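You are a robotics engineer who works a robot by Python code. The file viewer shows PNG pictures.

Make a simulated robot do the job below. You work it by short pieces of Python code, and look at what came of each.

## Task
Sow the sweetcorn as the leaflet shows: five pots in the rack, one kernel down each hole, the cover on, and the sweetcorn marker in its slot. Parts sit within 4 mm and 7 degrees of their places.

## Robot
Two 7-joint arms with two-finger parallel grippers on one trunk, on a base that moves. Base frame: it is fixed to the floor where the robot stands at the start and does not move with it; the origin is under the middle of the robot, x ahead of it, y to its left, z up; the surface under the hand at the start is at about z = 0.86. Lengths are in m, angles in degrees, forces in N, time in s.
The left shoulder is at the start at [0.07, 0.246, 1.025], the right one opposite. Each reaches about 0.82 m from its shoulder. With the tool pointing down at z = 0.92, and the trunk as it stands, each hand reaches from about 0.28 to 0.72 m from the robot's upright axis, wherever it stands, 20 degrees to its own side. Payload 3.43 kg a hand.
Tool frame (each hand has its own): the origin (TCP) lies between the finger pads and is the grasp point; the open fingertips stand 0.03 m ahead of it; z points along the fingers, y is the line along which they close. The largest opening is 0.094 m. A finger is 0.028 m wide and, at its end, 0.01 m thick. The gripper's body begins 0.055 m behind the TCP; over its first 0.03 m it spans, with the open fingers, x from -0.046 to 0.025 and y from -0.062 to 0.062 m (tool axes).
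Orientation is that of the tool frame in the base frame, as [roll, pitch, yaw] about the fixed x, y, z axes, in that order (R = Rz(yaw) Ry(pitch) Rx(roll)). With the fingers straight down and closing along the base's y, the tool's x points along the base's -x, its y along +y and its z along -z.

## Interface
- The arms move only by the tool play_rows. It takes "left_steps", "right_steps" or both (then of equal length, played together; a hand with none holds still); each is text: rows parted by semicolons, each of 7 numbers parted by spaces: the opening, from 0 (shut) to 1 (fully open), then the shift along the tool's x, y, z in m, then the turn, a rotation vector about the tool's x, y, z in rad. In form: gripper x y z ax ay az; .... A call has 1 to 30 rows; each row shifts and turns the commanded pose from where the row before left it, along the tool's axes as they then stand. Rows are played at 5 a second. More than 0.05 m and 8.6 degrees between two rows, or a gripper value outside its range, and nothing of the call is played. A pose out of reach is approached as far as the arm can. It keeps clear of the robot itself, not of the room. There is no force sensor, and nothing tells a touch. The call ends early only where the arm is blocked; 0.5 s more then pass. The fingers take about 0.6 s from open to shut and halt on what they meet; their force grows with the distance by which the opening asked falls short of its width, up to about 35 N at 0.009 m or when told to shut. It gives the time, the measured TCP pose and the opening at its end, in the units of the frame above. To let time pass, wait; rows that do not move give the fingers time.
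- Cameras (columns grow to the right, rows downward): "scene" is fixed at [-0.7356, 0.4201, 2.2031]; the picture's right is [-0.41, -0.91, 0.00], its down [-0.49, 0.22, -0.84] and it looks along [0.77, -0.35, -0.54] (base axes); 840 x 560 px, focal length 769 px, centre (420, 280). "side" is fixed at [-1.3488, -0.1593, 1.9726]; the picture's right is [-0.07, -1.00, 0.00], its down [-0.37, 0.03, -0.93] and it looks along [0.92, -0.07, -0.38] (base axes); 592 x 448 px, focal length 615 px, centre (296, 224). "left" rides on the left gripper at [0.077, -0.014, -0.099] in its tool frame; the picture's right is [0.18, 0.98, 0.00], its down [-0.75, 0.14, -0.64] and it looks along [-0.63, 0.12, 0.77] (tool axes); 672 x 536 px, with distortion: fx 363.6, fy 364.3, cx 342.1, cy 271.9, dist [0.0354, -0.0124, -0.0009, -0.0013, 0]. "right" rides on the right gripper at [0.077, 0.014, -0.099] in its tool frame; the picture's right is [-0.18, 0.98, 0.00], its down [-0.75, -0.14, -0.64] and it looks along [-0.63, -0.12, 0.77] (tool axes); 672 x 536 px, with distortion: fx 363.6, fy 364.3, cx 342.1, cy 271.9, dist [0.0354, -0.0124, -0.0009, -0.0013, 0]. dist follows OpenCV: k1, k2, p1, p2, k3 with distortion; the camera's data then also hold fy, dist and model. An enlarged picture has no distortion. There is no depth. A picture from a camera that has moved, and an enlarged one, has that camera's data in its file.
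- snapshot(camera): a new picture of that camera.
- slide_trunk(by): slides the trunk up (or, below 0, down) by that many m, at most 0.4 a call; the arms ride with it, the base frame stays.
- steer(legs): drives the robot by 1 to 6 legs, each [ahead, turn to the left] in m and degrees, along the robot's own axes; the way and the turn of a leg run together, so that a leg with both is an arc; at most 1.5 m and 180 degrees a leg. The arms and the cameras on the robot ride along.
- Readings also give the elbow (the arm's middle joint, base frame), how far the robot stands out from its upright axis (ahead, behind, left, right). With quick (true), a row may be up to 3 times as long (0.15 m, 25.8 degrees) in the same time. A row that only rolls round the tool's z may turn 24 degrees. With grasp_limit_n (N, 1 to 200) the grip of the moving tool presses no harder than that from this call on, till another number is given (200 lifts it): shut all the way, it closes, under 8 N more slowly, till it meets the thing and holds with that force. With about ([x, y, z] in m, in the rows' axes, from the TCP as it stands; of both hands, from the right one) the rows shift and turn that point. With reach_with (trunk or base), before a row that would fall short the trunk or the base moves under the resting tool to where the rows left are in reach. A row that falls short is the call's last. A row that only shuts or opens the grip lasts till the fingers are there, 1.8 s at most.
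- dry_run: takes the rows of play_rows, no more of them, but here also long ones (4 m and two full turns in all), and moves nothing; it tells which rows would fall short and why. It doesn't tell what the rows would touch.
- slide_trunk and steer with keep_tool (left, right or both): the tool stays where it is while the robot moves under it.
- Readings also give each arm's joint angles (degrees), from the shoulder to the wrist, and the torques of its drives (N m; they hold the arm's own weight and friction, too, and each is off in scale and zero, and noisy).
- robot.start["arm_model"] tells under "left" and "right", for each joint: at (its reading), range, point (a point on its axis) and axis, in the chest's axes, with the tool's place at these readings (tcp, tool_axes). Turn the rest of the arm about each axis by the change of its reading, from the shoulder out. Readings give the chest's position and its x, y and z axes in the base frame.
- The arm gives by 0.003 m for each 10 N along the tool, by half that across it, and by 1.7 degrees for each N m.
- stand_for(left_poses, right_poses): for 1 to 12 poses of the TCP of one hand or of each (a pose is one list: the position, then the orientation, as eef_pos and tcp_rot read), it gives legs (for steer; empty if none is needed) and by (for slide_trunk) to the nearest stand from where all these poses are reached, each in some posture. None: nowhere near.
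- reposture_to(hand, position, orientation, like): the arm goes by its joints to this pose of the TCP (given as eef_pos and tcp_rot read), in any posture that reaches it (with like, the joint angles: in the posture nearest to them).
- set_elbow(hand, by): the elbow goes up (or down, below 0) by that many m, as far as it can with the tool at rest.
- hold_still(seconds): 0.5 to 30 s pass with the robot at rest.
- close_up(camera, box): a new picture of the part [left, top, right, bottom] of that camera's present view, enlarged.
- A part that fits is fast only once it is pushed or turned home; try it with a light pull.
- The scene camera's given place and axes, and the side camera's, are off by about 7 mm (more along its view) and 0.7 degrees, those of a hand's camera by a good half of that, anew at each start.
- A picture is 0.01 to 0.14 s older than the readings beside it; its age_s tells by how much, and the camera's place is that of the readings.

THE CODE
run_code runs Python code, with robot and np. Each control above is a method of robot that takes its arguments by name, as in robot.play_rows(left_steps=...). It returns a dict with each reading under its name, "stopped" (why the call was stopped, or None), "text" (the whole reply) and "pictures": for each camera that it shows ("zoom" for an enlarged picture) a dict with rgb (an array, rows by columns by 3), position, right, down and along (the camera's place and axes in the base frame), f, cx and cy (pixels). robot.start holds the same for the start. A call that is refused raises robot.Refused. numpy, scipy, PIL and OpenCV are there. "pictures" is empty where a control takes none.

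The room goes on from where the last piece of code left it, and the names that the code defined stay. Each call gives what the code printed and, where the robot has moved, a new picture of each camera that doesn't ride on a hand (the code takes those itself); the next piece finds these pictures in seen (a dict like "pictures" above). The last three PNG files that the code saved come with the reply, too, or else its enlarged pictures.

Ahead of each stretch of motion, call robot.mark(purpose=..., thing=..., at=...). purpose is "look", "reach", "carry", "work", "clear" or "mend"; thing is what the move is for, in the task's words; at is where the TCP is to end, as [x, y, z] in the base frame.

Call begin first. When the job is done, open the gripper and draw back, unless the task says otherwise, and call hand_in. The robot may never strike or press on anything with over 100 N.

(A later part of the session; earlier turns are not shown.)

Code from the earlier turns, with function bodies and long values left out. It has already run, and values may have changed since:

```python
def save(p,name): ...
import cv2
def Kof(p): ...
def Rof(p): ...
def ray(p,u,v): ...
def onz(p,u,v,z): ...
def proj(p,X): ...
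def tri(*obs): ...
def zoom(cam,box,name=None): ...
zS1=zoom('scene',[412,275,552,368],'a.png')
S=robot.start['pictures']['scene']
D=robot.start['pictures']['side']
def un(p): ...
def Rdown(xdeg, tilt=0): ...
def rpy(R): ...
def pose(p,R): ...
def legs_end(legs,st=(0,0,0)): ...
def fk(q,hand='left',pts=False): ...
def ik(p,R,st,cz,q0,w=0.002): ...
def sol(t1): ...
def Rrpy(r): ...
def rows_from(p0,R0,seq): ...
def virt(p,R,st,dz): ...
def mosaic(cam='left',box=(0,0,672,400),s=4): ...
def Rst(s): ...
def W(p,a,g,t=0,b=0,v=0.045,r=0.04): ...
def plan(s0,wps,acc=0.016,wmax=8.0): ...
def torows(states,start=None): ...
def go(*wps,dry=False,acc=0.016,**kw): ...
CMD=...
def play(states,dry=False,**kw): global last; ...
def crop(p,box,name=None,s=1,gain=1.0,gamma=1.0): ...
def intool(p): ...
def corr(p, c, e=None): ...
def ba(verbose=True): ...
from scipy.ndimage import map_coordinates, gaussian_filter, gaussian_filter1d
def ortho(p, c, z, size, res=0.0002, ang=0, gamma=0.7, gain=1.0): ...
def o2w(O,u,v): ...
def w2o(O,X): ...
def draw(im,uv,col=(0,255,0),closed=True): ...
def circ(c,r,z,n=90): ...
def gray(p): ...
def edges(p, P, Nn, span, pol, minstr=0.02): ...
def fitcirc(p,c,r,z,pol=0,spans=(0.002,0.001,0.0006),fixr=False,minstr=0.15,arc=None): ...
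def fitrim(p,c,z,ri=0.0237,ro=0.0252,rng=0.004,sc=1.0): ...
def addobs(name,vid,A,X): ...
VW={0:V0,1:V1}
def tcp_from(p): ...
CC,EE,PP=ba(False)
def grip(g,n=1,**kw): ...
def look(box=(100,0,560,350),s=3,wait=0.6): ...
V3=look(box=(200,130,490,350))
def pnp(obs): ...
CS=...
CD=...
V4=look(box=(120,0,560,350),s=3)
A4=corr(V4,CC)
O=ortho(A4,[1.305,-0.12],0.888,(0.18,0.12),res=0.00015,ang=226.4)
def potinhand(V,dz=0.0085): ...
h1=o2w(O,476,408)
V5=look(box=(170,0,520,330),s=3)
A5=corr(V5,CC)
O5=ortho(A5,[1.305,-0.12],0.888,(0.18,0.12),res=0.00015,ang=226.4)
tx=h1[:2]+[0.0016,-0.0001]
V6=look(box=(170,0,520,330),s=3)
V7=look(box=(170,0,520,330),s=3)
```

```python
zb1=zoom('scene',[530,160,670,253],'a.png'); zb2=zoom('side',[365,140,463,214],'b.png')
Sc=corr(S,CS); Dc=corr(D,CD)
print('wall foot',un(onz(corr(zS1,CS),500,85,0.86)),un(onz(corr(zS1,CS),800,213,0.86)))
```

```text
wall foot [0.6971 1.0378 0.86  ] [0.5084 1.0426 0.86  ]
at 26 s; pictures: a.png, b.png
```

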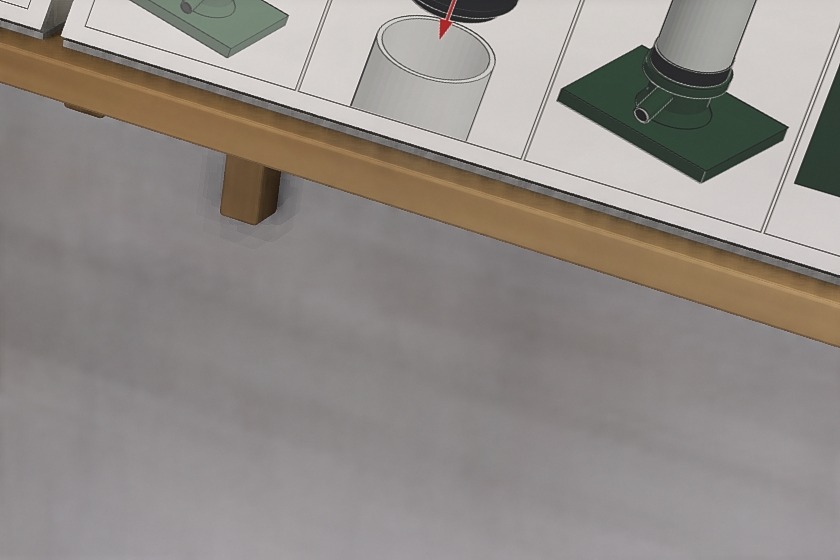

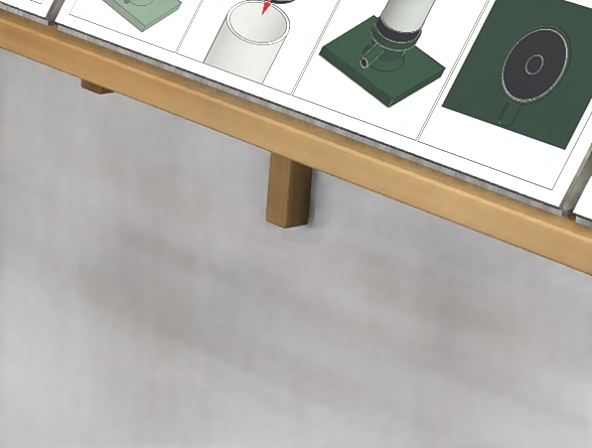

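```python
RD=np.array([np.cos(np.radians(47.15)),np.sin(np.radians(47.15))])
def reach_pot(p,a,name,g=0.064):
    c=CMD['s']
    robot.mark(purpose='reach',thing=name,at=[float(p[0]),float(p[1]),0.938])
    go(W([c[0],c[1],1.02],c[3],c[6],r=0.05),W([p[0],p[1],1.02],a,g,r=0.05),W([p[0],p[1],0.938],a,g,v=0.02))
    V=look(box=(170,60,520,350),s=3); x=fitrim(corr(V,CC),p,0.930); print('pot',x,'in tool mm',(V['R'].T@(x[0]-V['tcp'])*1000).round(1)); return V
V8=reach_pot(PP['p3'],226,'second pot'); crop(V8,(0,0,1400,1100),'a.png',gamma=0.7)
```

```text
t 31.4 n 24 pos [0.8277, -0.6233, 0.9371] err mm [-1.4 -0.4 -0.9] deg [-0.14 -0.    0.2 ] open 0.0642 stopped None []
   q [96.5, 35.4, 78.8, 62.9, 65.6, 103.5, -52.3] tau [17.39, -0.42, 7.54, -0.06, 0.11, 0.0, -0.1] elbow [0.9338, -0.3068, 1.1475] chest [0.5311, -0.0036, 1.1257]
  settled [ 0.8287 -0.6249  0.9384] err [-0.5 -2.1  0.4] [-0.08 -0.12  0.13]
pot (array([ 0.829 , -0.6242,  0.93  ]), 1.0, 1.8) in tool mm [-0.8  0.3  8.4]
at 31 s; pictures: scene, side, a.png
```

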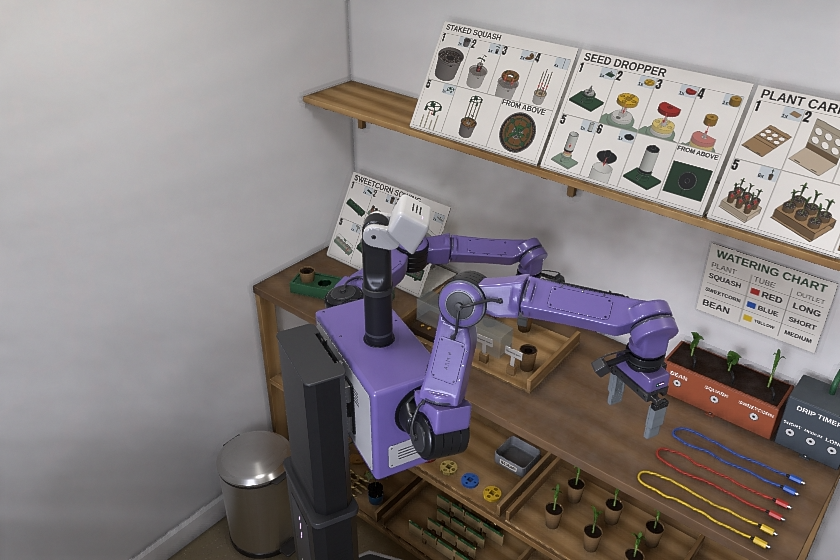

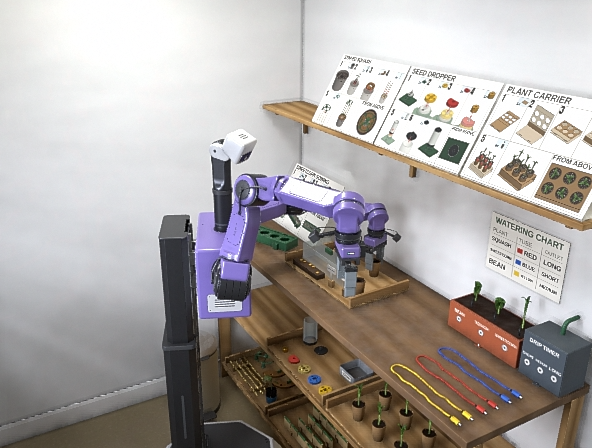

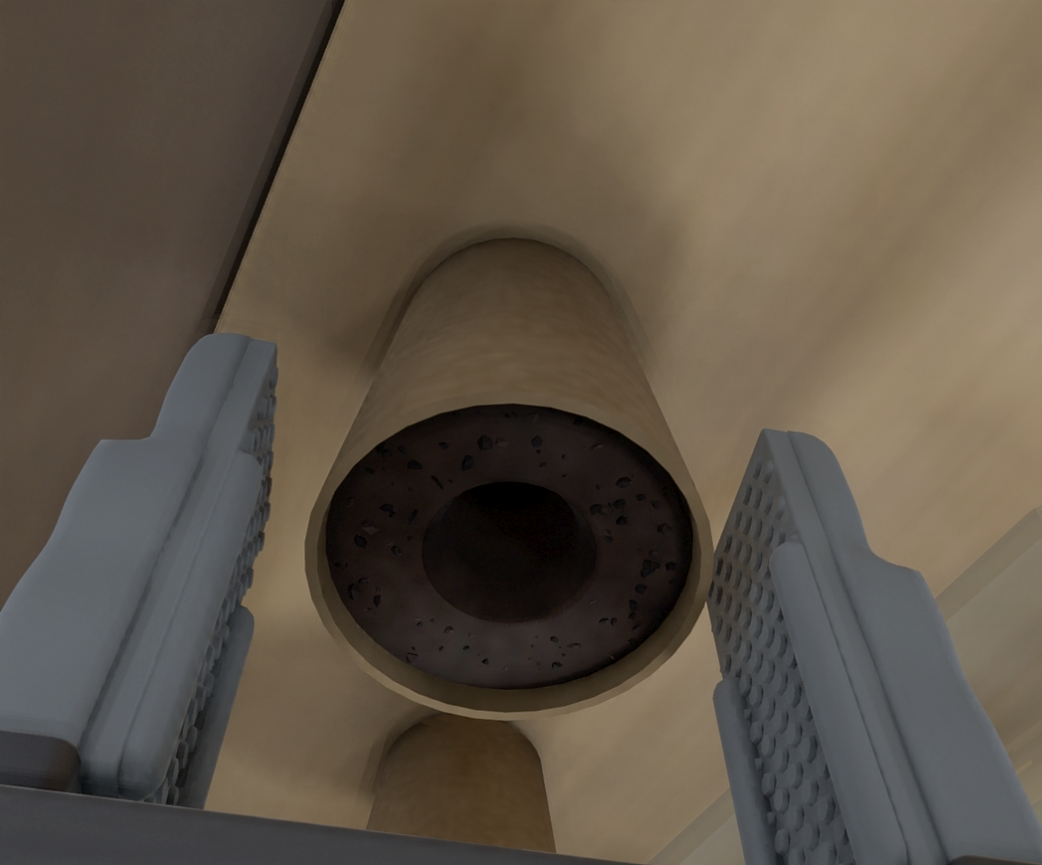

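```python
H1=np.array([1.3168,-0.1060]); PITCH=0.0605
def hole(i): return H1-RD*PITCH*(i-1)
def fitholes(V,ids,z=0.888,r=0.0225,show=None):
    A=corr(V,CC); c=np.mean([hole(i) for i in ids],0); O=ortho(A,c,z,(0.15,0.11),res=0.00015,ang=227.15,gamma=1)
    im=O['rgb'].astype(np.float32); g=gaussian_filter(np.log(im.mean(2)+4),1.0)
    green=cv2.erode((gaussian_filter(im[...,1]-1.25*im[...,0],2)>1).astype(np.uint8),np.ones((9,9)))
    t=np.linspace(0,2*np.pi,180,endpoint=False); d=np.c_[np.cos(t),np.sin(t)]; out=[]
    gx=np.arange(-20,20.1,1.0); sh=np.array(np.meshgrid(gx,gx)).reshape(2,-1).T; tot=0
    for i in ids:
        c0_=w2o(O,hole(i))[0]
        def val(a,rr): uv=(c0_+sh)[:,None,:]+d[None]*rr/O['res']; return map_coordinates(a,[uv[...,1],uv[...,0]],order=1)
        e=np.tanh(np.abs(val(g,r+0.0002)-val(g,r-0.0002))/0.06)*val(green.astype(np.float32),r)
        # the top edge has plain plate outside it
        e*=np.exp(-(np.abs(val(g,r+0.0004)-val(g,r+0.0012))/0.06)**2)
        sc=e.sum(1); tot=tot+sc; k=sc.argmax(); out.append((i,(o2w(O,*(c0_+sh[k]))[:2]).round(4),round(float(sc[k]))))
    k=tot.argmax(); dlt=(O['ex']*sh[k,0]+O['ey']*sh[k,1])[:2]*O['res']
    if show:
        O=ortho(A,c,z,(0.15,0.11),res=0.00015,ang=227.15)
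        for i in ids: draw(O['rgb'],w2o(O,circ(hole(i)+dlt,r,0)),(255,0,0))
        save(O,show)
    print('holes',out,'joint shift mm',(dlt*1000).round(1)); return dlt
for V in (V4,V5,V6): fitholes(V,[1,2])
def carry_pot(i,name,off=(0,0)):
    c=CMD['s'].copy(); h=hole(i)+off
    grip(0,grasp_limit_n=14)
    robot.mark(purpose='carry',thing=name,at=[float(h[0]),float(h[1]),0.9365])
    go(W([c[0],c[1],1.05],c[3],0,r=0.045,v=0.03),W([h[0],h[1],1.04],227.15,0,r=0.045),W([h[0],h[1],0.977],227.15,0,v=0.02))
    V=look(box=(170,0,520,330),s=3); ph=potinhand(V); print(ph)
    dlt=fitholes(V,[i,i+1] if i<5 else [i],show='b.png'); crop(V,(0,0,1400,1100),'a.png',gamma=0.7)
    pm=V['tcp']+V['R']@((ph[0]+ph[2])/2); need=hole(i)+dlt-pm[:2]; print('need mm',(need*1000).round(1)); return V,need,ph
V9,need,ph=carry_pot(2,'second pot')
```

```text
holes [(1, array([ 1.3165, -0.1057]), 96), (2, array([ 1.2755, -0.1496]), 89)] joint shift mm [-0.2  0.6]
holes [(1, array([ 1.3162, -0.1067]), 74), (2, array([ 1.275 , -0.1502]), 87)] joint shift mm [-0.7 -0.1]
holes [(1, array([ 1.317, -0.106]), 33), (2, array([ 1.2757, -0.1496]), 67)] joint shift mm [0.1 0.7]
t 32.6 n 1 pos [0.8279, -0.6237, 0.9371] err mm [-1.2 -0.8 -0.9] deg [-0.28 -0.15  0.2 ] open 0.0487 stopped None []
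   q [96.5, 35.3, 78.8, 62.9, 65.5, 103.5, -52.2] tau [17.76, -1.28, 7.09, -0.44, 0.25, 0.16, -0.15] elbow [0.9338, -0.3068, 1.1475] chest [0.531, -0.0035, 1.1257]
t 37.6 n 22 pos [1.2767, -0.15, 0.9759] err mm [ 1.   0.4 -1.1] deg [-0.35 -0.08 -0.05] open 0.0487 stopped None []
   q [112.0, 121.5, 89.6, 83.6, 25.6, 135.4, -136.3] tau [-0.47, -6.16, 7.78, 2.72, 0.21, 0.03, -0.13] elbow [1.0379, 0.066, 1.0755] chest [0.5315, -0.0021, 1.1237]
  settled [ 1.2783 -0.1507  0.976 ] err [ 2.6 -0.3 -1. ] [-0.35 -0.27 -0.08]
(array([-0.0018,  0.0001,  0.0092]), 1.63, array([-0.0013,  0.0011,  0.0732]), 59)
holes [(2, array([ 1.2762, -0.1509]), 75), (3, array([ 1.235 , -0.1944]), 89)] joint shift mm [0.5 0.1]
need mm [-2.9 -0.8]
at 38 s; pictures: scene, side, b.png, a.png
```

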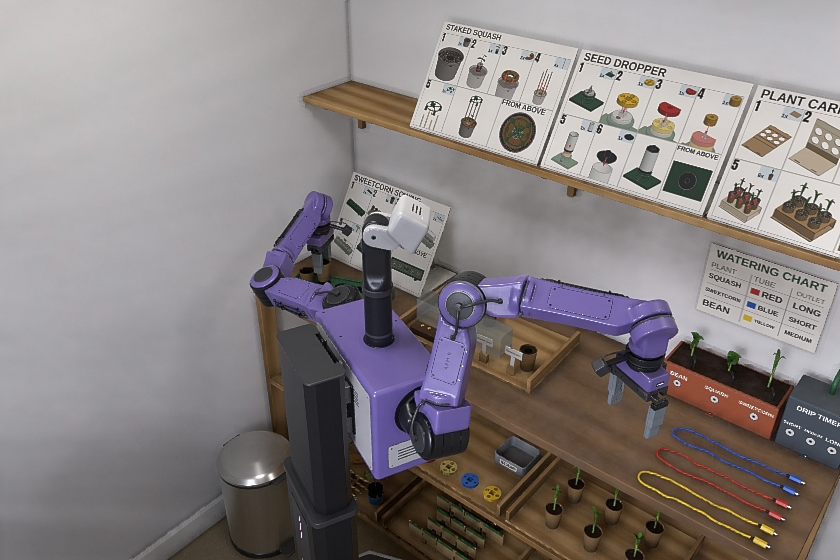

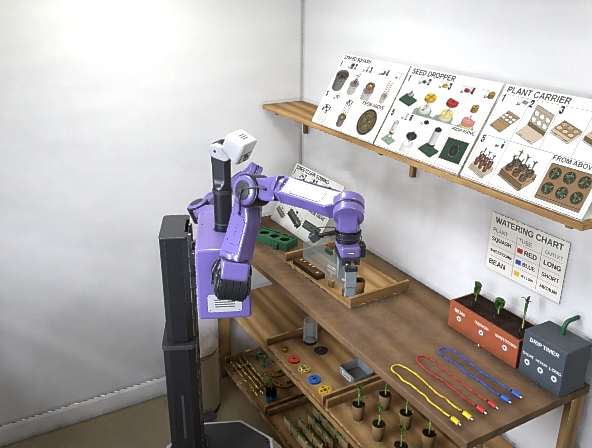

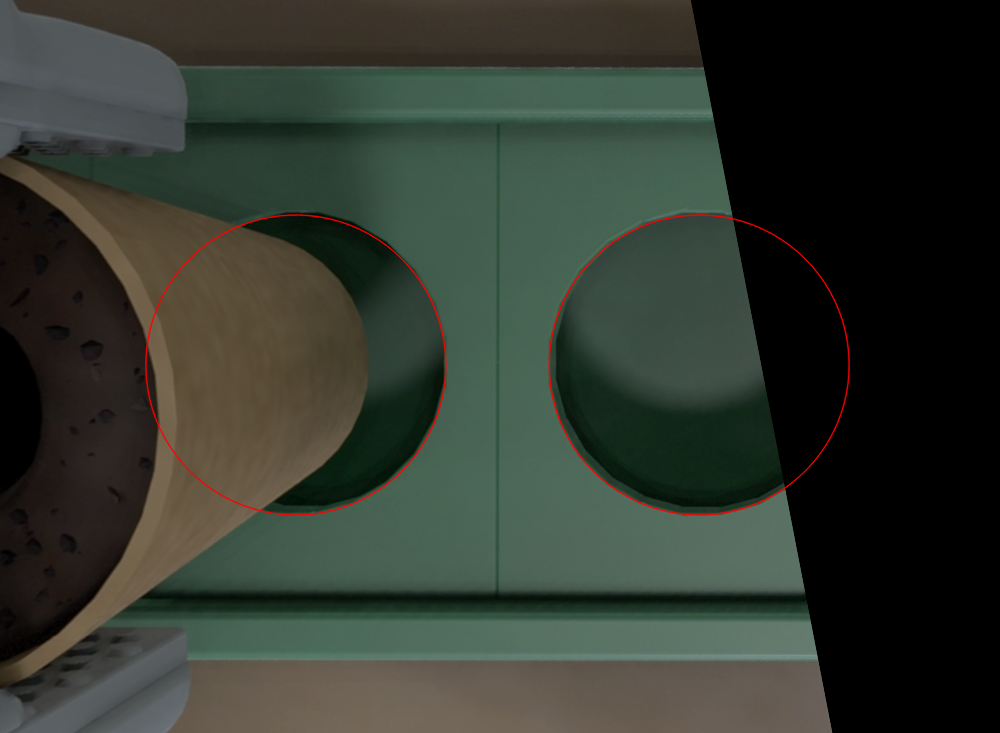

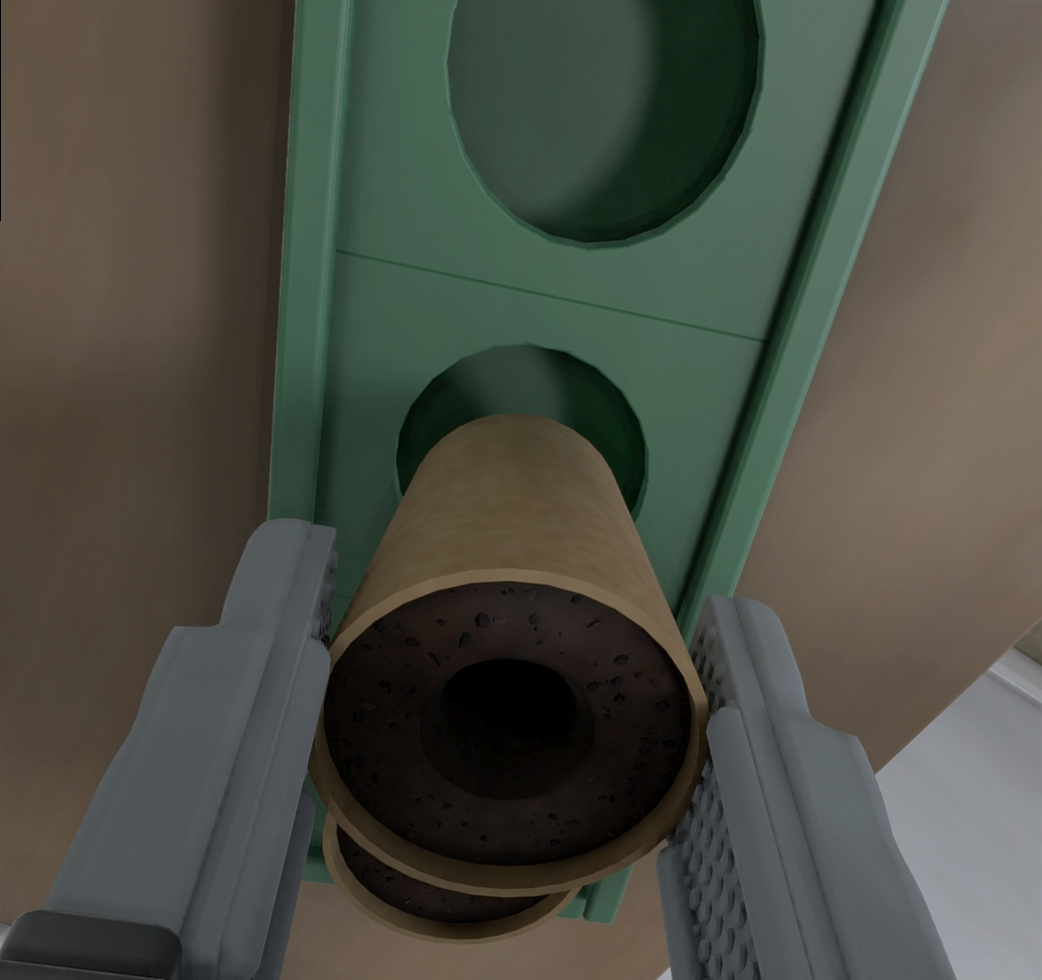

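```python
def set_pot(V,need,ph,name):
    err=(V['tcp']-CMD['p'])[:2]; t=CMD['p'][:2]+need+0.5*(err-[0,-0.001]); zt=0.9264+ph[0][2]+0.0003
    go(W([t[0],t[1],0.966],227.15,0,v=0.012,r=0.005),W([t[0],t[1],zt],227.15,0,v=0.012),acc=0.008)
    robot.mark(purpose='clear',thing=name,at=[float(t[0]),float(t[1]),1.02])
    grip(0.064)
    V=look(box=(170,0,520,330),s=3); p=potinhand(V,0.01); print(p,'rim at',V['tcp']+V['R']@p[0]); crop(V,(0,0,1400,1100),'a.png',gamma=0.7); return V
V10=set_pot(V9,need,ph,'second pot'); fitholes(V10,[2,3]); print(hole(2))
```

```text
t 39.1 n 5 pos [1.2734, -0.1515, 0.9364] err mm [-0.7 -0.7  0.5] deg [-0.35 -0.23 -0.05] open 0.0487 stopped None []
   q [117.5, 124.2, 82.0, 85.3, 26.8, 129.4, -132.1] tau [-0.66, -7.45, 7.33, 3.47, 0.31, 0.32, -0.13] elbow [1.0297, 0.0726, 1.0561] chest [0.5315, -0.0021, 1.1237]
t 39.6 n 1 pos [1.2733, -0.1515, 0.9362] err mm [-0.8 -0.7  0.3] deg [-0.35 -0.23 -0.05] open 0.0634 stopped None []
   q [117.5, 124.2, 82.0, 85.3, 26.8, 129.3, -132.1] tau [-1.16, -8.15, 8.1, 2.86, 0.2, 0.12, -0.16] elbow [1.0319, 0.072, 1.0567] chest [0.5313, -0.0021, 1.1236]
  settled [ 1.2748 -0.1511  0.9366] err [ 0.7 -0.3  0.7] [-0.36 -0.29  0.06]
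(array([-0.0012,  0.0003,  0.0105]), 1.99, array([ 0.0004, -0.0004,  0.0746]), 14) rim at [ 1.2754 -0.1501  0.9261]
holes [(2, array([ 1.2759, -0.1512]), 24), (3, array([ 1.2352, -0.1933]), 65)] joint shift mm [0.2 1.3]
[ 1.2757 -0.1504]
at 40 s; pictures: scene, side, a.png
```

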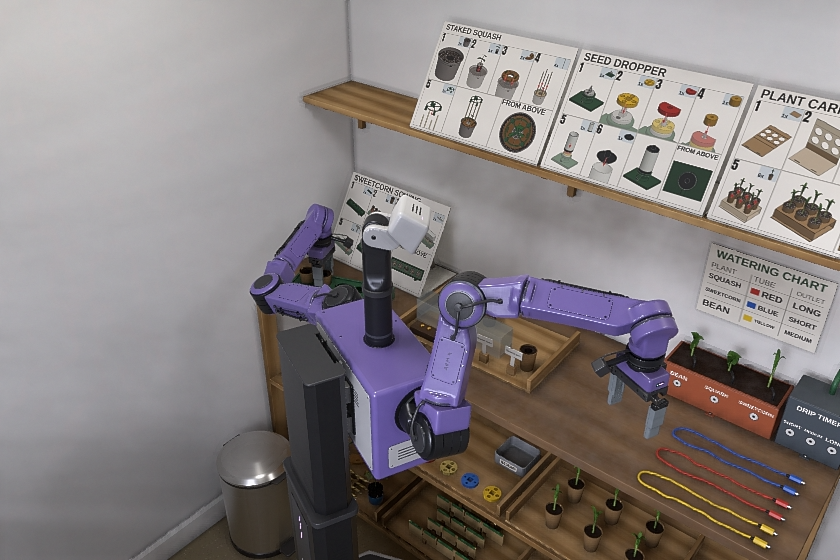

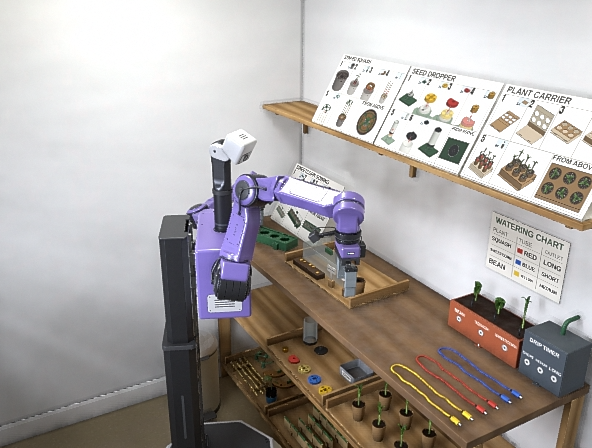

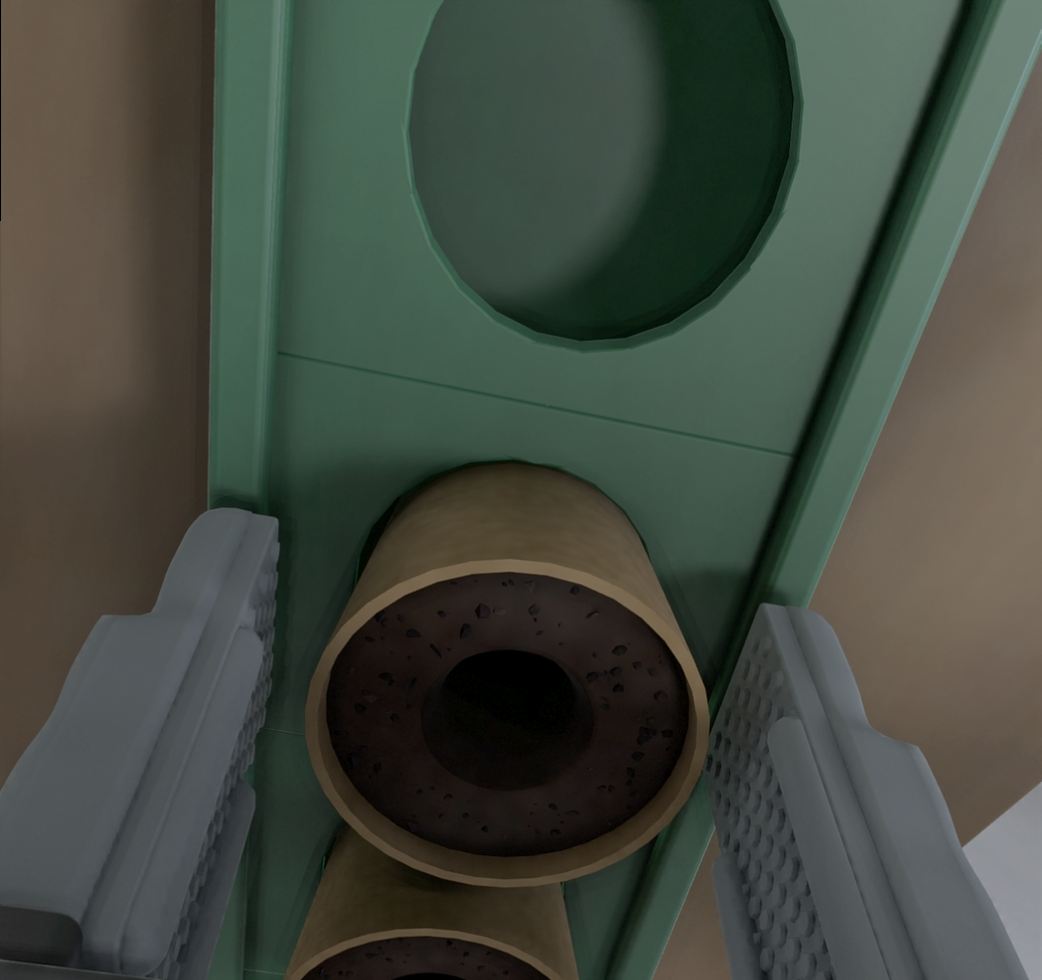

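```python
V11=reach_pot(PP['p5']+[0.0003,0,0],250,'third pot',g=0.062); crop(V11,(0,0,1400,1100),'a.png',gamma=0.7)
V11b=mosaic(box=(400,40,672,350),s=3); crop(V11b,(0,0,1400,1100),'b.png',gamma=0.7)
```

```text
t 44.9 n 24 pos [0.6669, -0.5362, 0.9382] err mm [-0.5 -1.   0.2] deg [ 0.03 -0.22 -0.2 ] open 0.063 stopped None []
   q [105.3, 29.7, 70.5, 89.1, 75.2, 94.3, 4.6] tau [15.61, -0.25, 8.23, -1.06, 0.06, -0.01, -0.12] elbow [0.9094, -0.3155, 1.1885] chest [0.5314, -0.0038, 1.1265]
  settled [ 0.6694 -0.5372  0.9382] err [ 2.  -2.   0.2] [-0.05 -0.13 -0.04]
pot (array([ 0.668 , -0.5369,  0.93  ]), 0.99, 1.88) in tool mm [0.2 1.4 8.2]
at 45 s; pictures: scene, side, a.png, b.png
```

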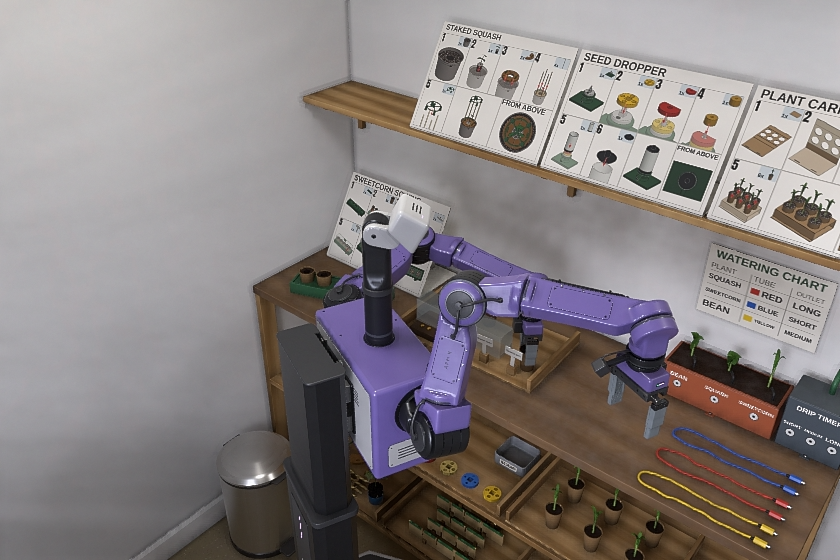

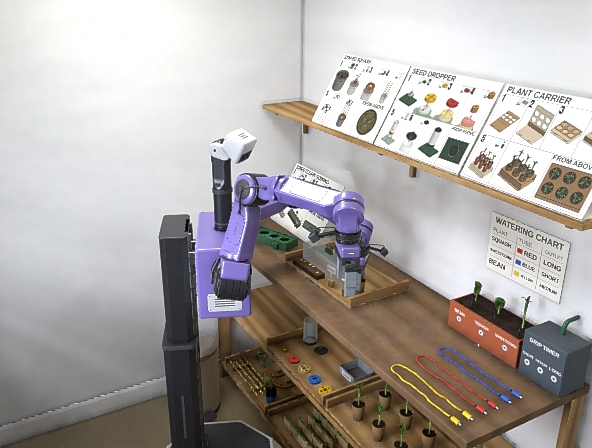

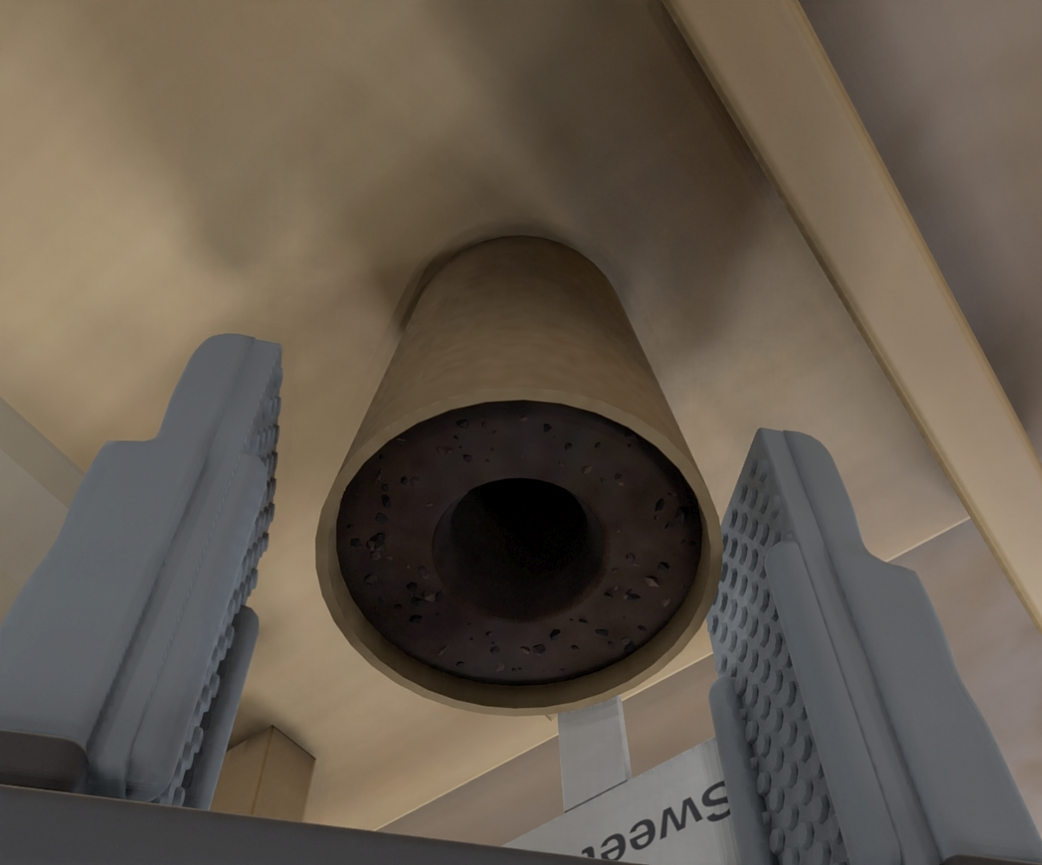

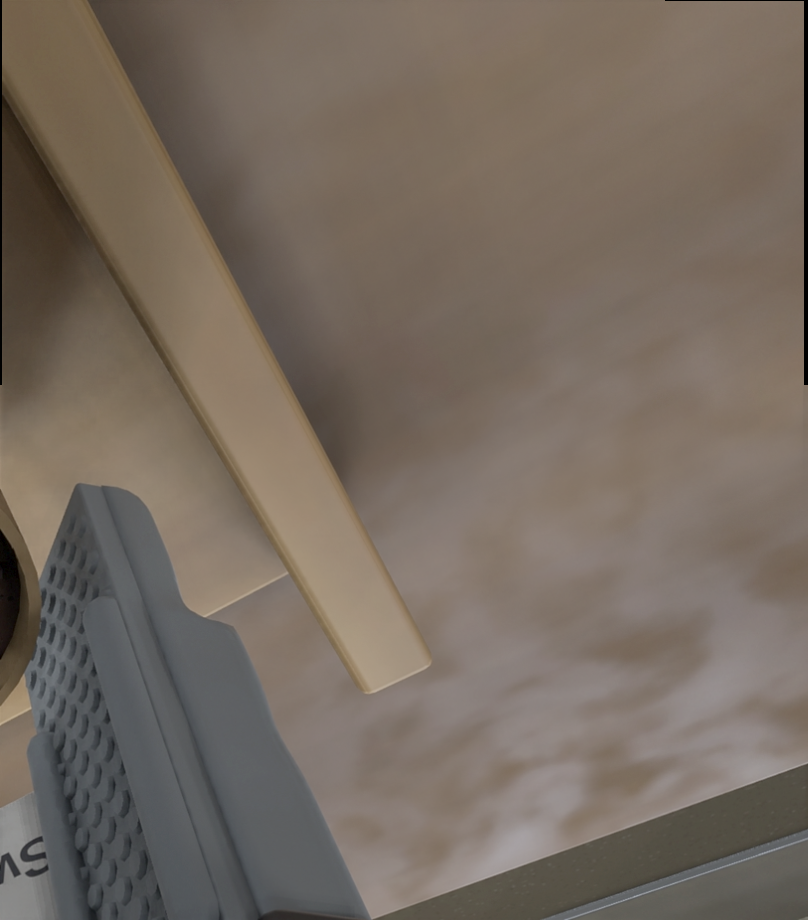

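```python
V12,need,ph=carry_pot(3,'third pot',off=np.array([-0.0008,0.0004]))
```

```text
t 46.1 n 1 pos [0.6671, -0.5366, 0.938] err mm [-0.3 -1.4  0. ] deg [ 0.03 -0.22 -0.2 ] open 0.0483 stopped None []
   q [105.3, 29.7, 70.5, 89.0, 75.2, 94.3, 4.5] tau [15.77, -0.69, 8.04, -1.64, 0.13, 0.12, -0.18] elbow [0.9094, -0.3155, 1.1885] chest [0.5314, -0.0037, 1.1265]
t 51.3 n 23 pos [1.2324, -0.193, 0.9767] err mm [-1.3  1.3 -0.3] deg [-0.28 -0.01 -0.05] open 0.0483 stopped None []
   q [109.4, 121.0, 88.2, 93.2, 31.9, 133.0, -123.5] tau [0.37, -5.06, 8.13, 2.6, 0.2, 0.0, -0.14] elbow [1.0369, 0.0635, 1.0806] chest [0.5322, -0.004, 1.1253]
  settled [ 1.234  -0.1933  0.9766] err [ 0.3  1.  -0.4] [-0.09  0.01 -0.07]
(array([-0.0027,  0.0007,  0.013 ]), 1.65, array([-0.002 ,  0.0007,  0.077 ]), 61)
holes [(3, array([ 1.2349, -0.1941]), 72), (4, array([ 1.1935, -0.2376]), 79)] joint shift mm [0.3 1.2]
need mm [-0.3 -2.3]
at 51 s; pictures: scene, side, b.png, a.png
```

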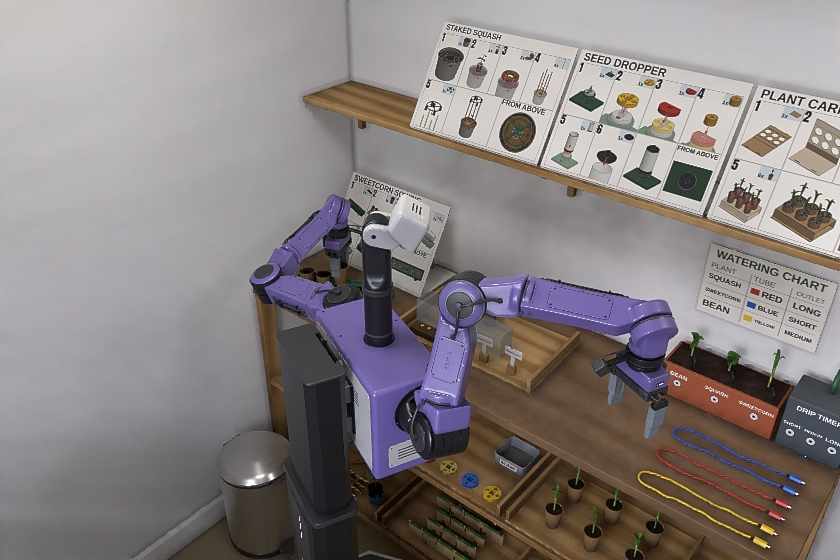

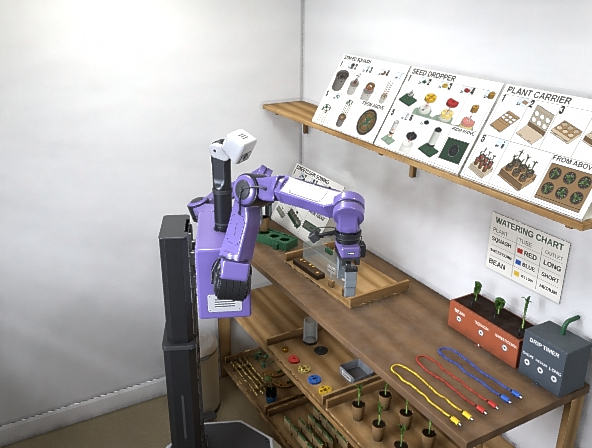

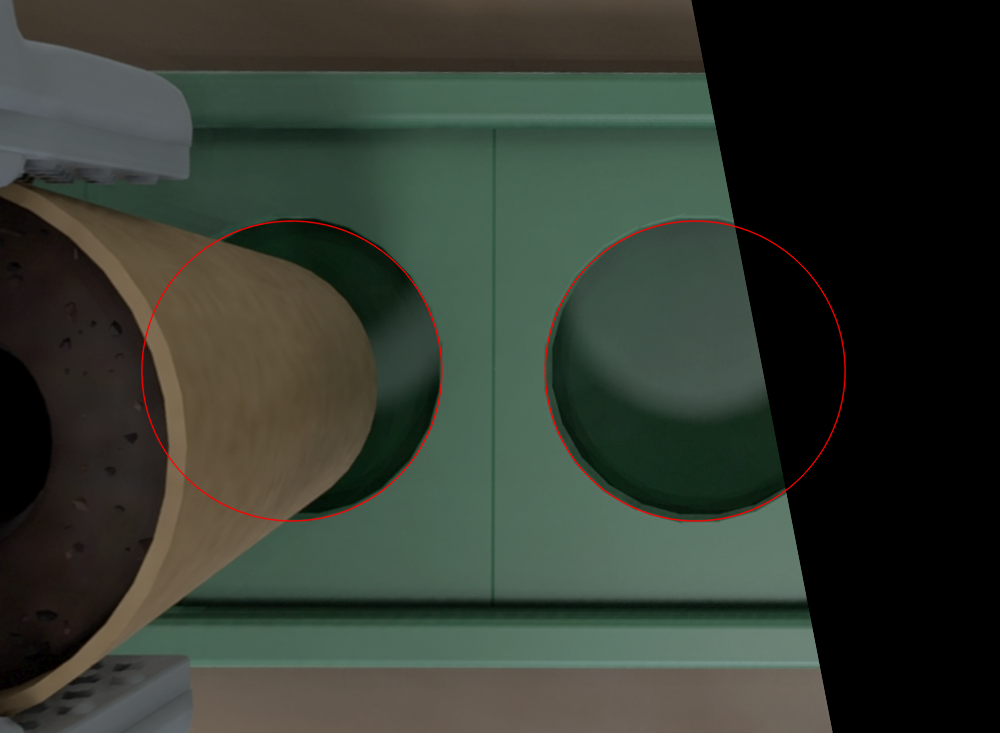

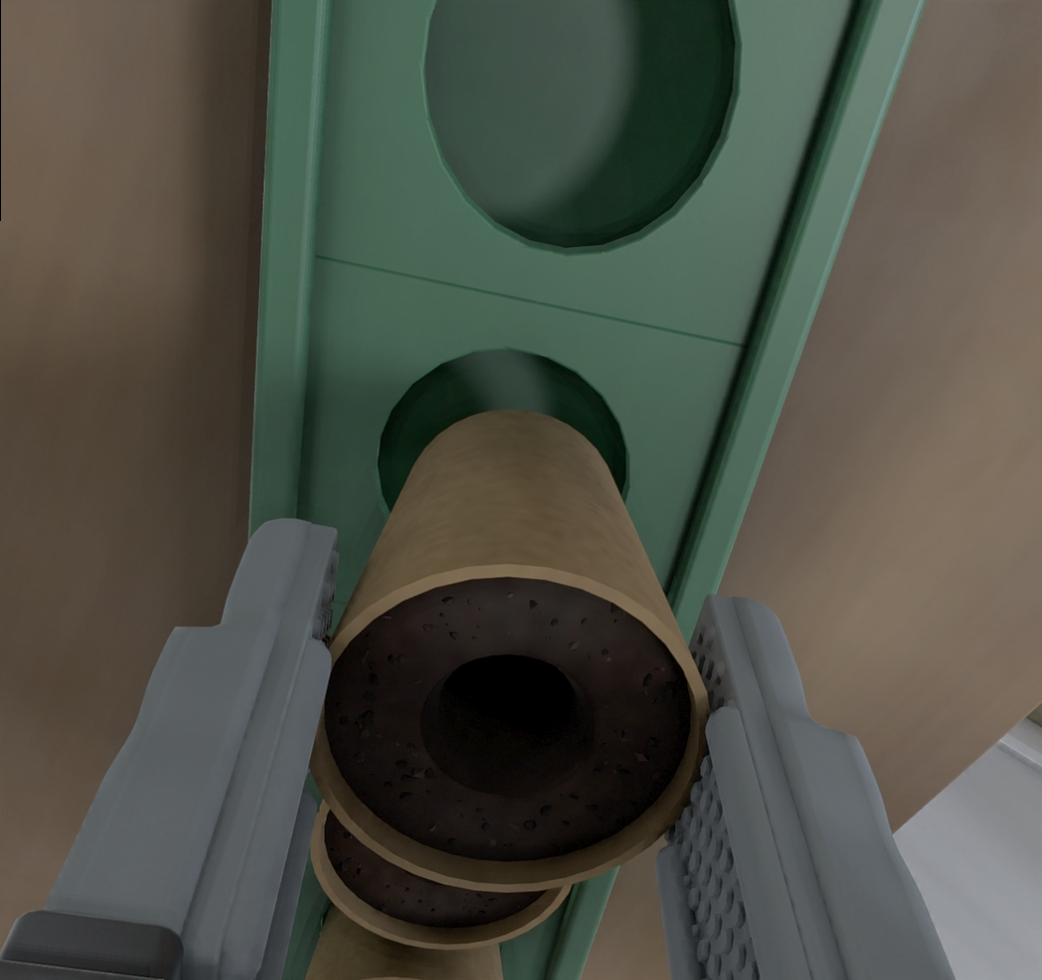

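```python
ph=(np.array([-0.0012,0.0005,0.0108]),)+ph[1:]
V13=set_pot(V12,np.array([0.0003,-0.0016]),ph,'third pot'); fitholes(V13,[3,4]); print(hole(3))
```

```text
t 52.8 n 5 pos [1.2348, -0.1953, 0.9354] err mm [ 0.7 -0.4 -2.1] deg [-0.28 -0.01 -0.05] open 0.0483 stopped None []
   q [114.1, 122.5, 80.2, 93.2, 33.3, 126.3, -119.7] tau [0.55, -6.35, 8.24, 2.76, 0.17, 0.0, -0.11] elbow [1.0347, 0.0681, 1.0663] chest [0.5321, -0.0039, 1.1253]
t 53.4 n 1 pos [1.2338, -0.1945, 0.9358] err mm [-0.3  0.4 -1.7] deg [-0.28 -0.01 -0.05] open 0.0647 stopped None []
   q [114.0, 122.6, 80.4, 93.4, 33.2, 126.4, -119.7] tau [-0.04, -6.79, 8.02, 2.13, 0.2, 0.0, -0.16] elbow [1.0347, 0.0681, 1.0663] chest [0.5319, -0.0038, 1.1253]
  settled [ 1.2347 -0.1948  0.9378] err [0.6 0.1 0.3] [-0.18  0.03  0.02]
(array([-0.0004, -0.0005,  0.0117]), 1.99, array([ 0.0015, -0.0026,  0.0757]), 16) rim at [ 1.2354 -0.1949  0.9261]
holes [(3, array([ 1.2359, -0.1956]), 27), (4, array([ 1.194, -0.237]), 67)] joint shift mm [0.6 1.9]
[ 1.2345 -0.1947]
at 53 s; pictures: scene, side, a.png
```

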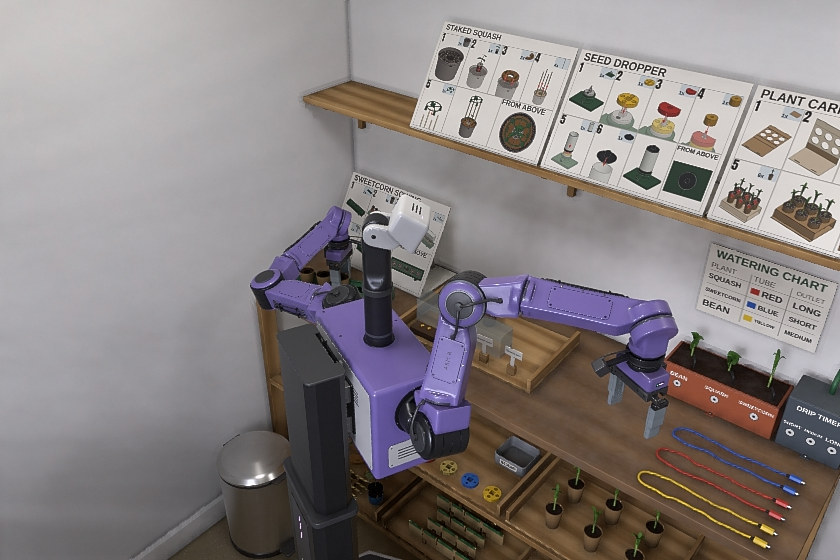

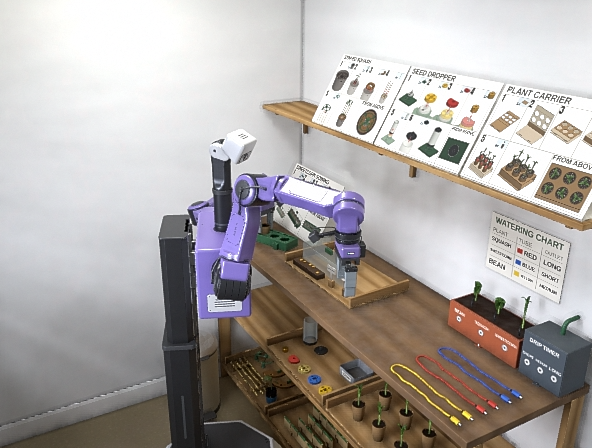

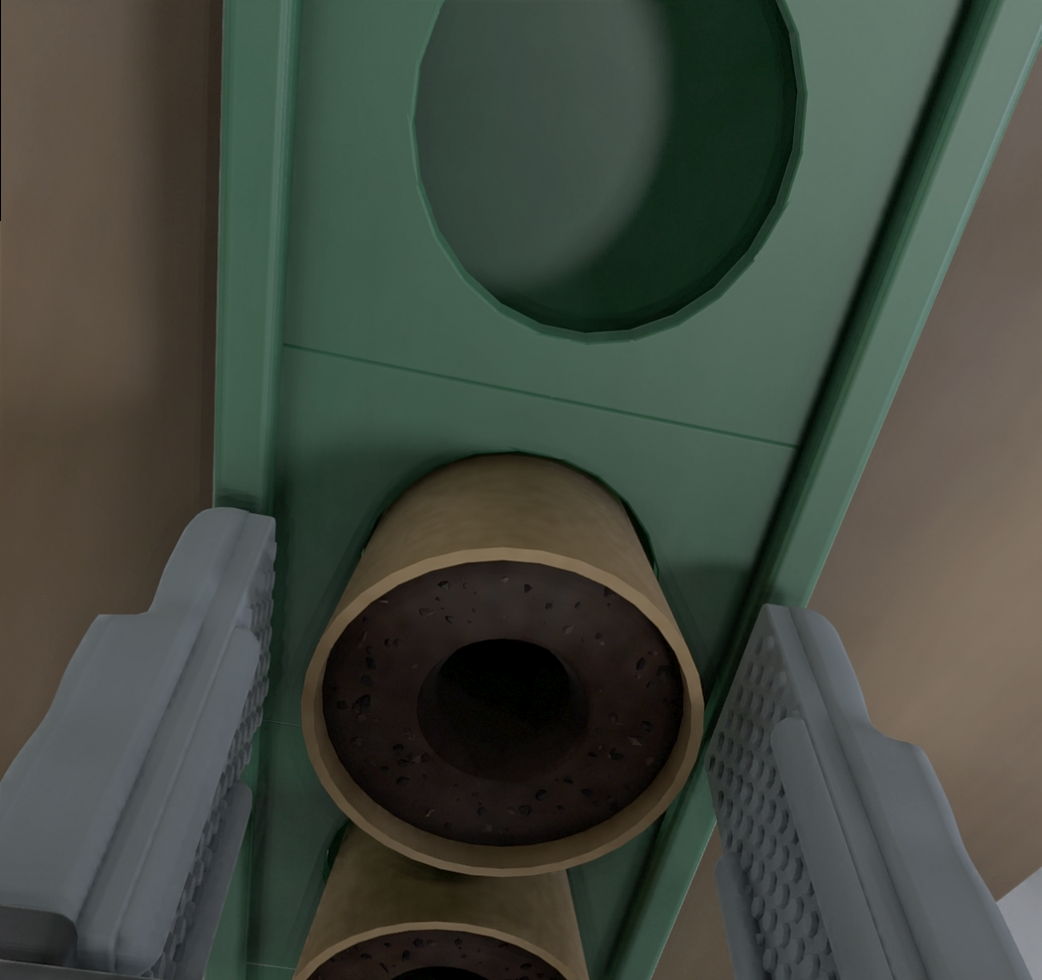

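```python
H1=np.array([1.3168,-0.1062]); PITCH=0.0601
V14=reach_pot(PP['p2']+[-0.0003,0,0],226,'fourth pot'); crop(V14,(0,0,1400,1100),'a.png',gamma=0.7)
```

```text
t 57.5 n 18 pos [0.8938, -0.5415, 0.9385] err mm [-1.1 -0.4  0.5] deg [ 0.01 -0.28  0.1 ] open 0.0647 stopped None []
   q [99.4, 57.4, 77.9, 87.5, 62.4, 104.1, -49.9] tau [13.95, -1.15, 8.67, 0.25, 0.15, -0.02, -0.11] elbow [1.0184, -0.2269, 1.1505] chest [0.532, -0.004, 1.1253]
  settled [ 0.8957 -0.541   0.9385] err [0.7 0.1 0.5] [-0.04 -0.14  0.24]
pot (array([ 0.8951, -0.5415,  0.93  ]), 0.995, 1.77) in tool mm [0.8 0.  8.5]
at 58 s; pictures: scene, side, a.png
```

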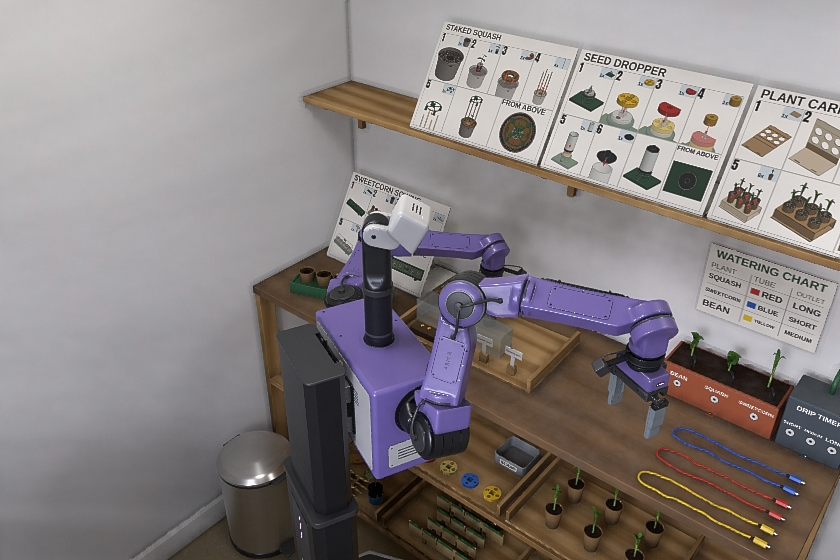

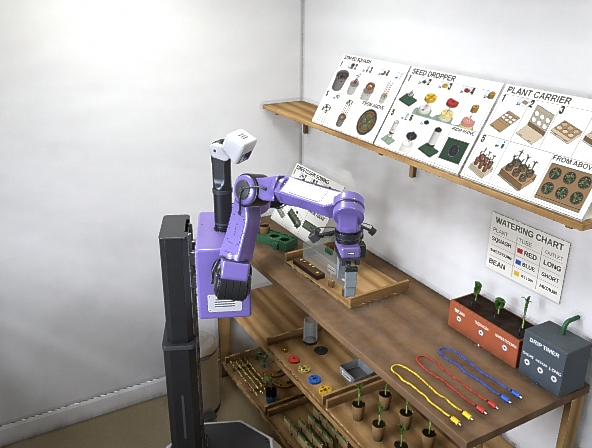

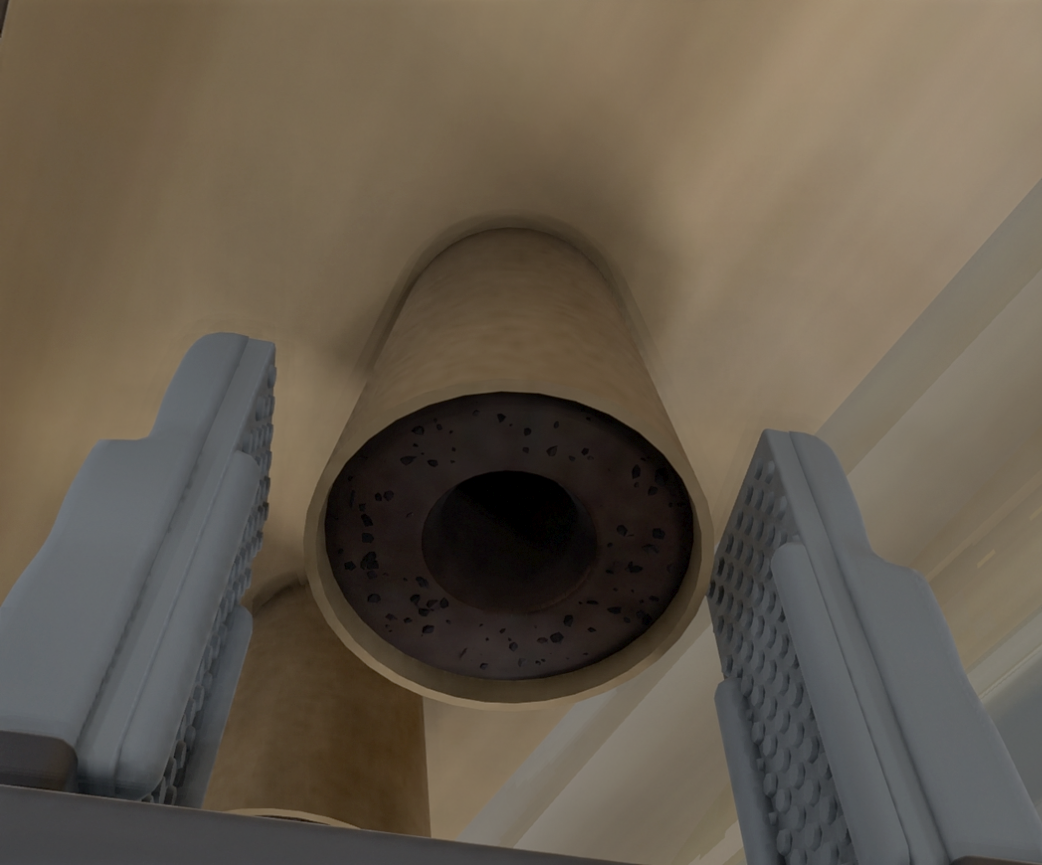

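```python
V15,need,ph=carry_pot(4,'fourth pot',off=np.array([-0.0002,0.0]))
print(fitrim(corr(V14,CC),[0.9647,-0.503],0.930))
```

```text
t 58.9 n 1 pos [0.8938, -0.5415, 0.9383] err mm [-1.1 -0.4  0.3] deg [ 0.01 -0.28  0.1 ] open 0.0473 stopped None []
   q [99.3, 57.4, 78.0, 87.4, 62.5, 104.0, -50.0] tau [14.33, -1.77, 8.47, -0.09, 0.09, 0.03, -0.14] elbow [1.0184, -0.2269, 1.1505] chest [0.5319, -0.0039, 1.1253]
t 62.8 n 17 pos [1.1921, -0.2384, 0.9766] err mm [-1.9 -0.  -0.4] deg [-0.2  -0.22 -0.15] open 0.0476 stopped None []
   q [121.4, 118.8, 79.3, 99.8, 23.7, 140.1, -119.4] tau [2.06, -7.75, 7.75, 2.93, 0.24, -0.02, -0.12] elbow [1.0447, 0.0474, 1.0646] chest [0.5318, -0.0046, 1.1266]
  settled [ 1.1939 -0.2372  0.9771] err [-0.1  1.2  0.1] [-0.04 -0.2  -0.1 ]
(array([-0.0013,  0.0006,  0.0124]), 1.63, array([-0.0007,  0.0006,  0.0764]), 61)
holes [(4, array([ 1.1947, -0.2376]), 72), (5, array([ 1.1536, -0.2811]), 82)] joint shift mm [0.3 1.2]
need mm [ 0.2 -1.1]
(array([ 0.9644, -0.5023,  0.93  ]), 0.99, 0.34)
at 63 s; pictures: scene, side, b.png, a.png
```

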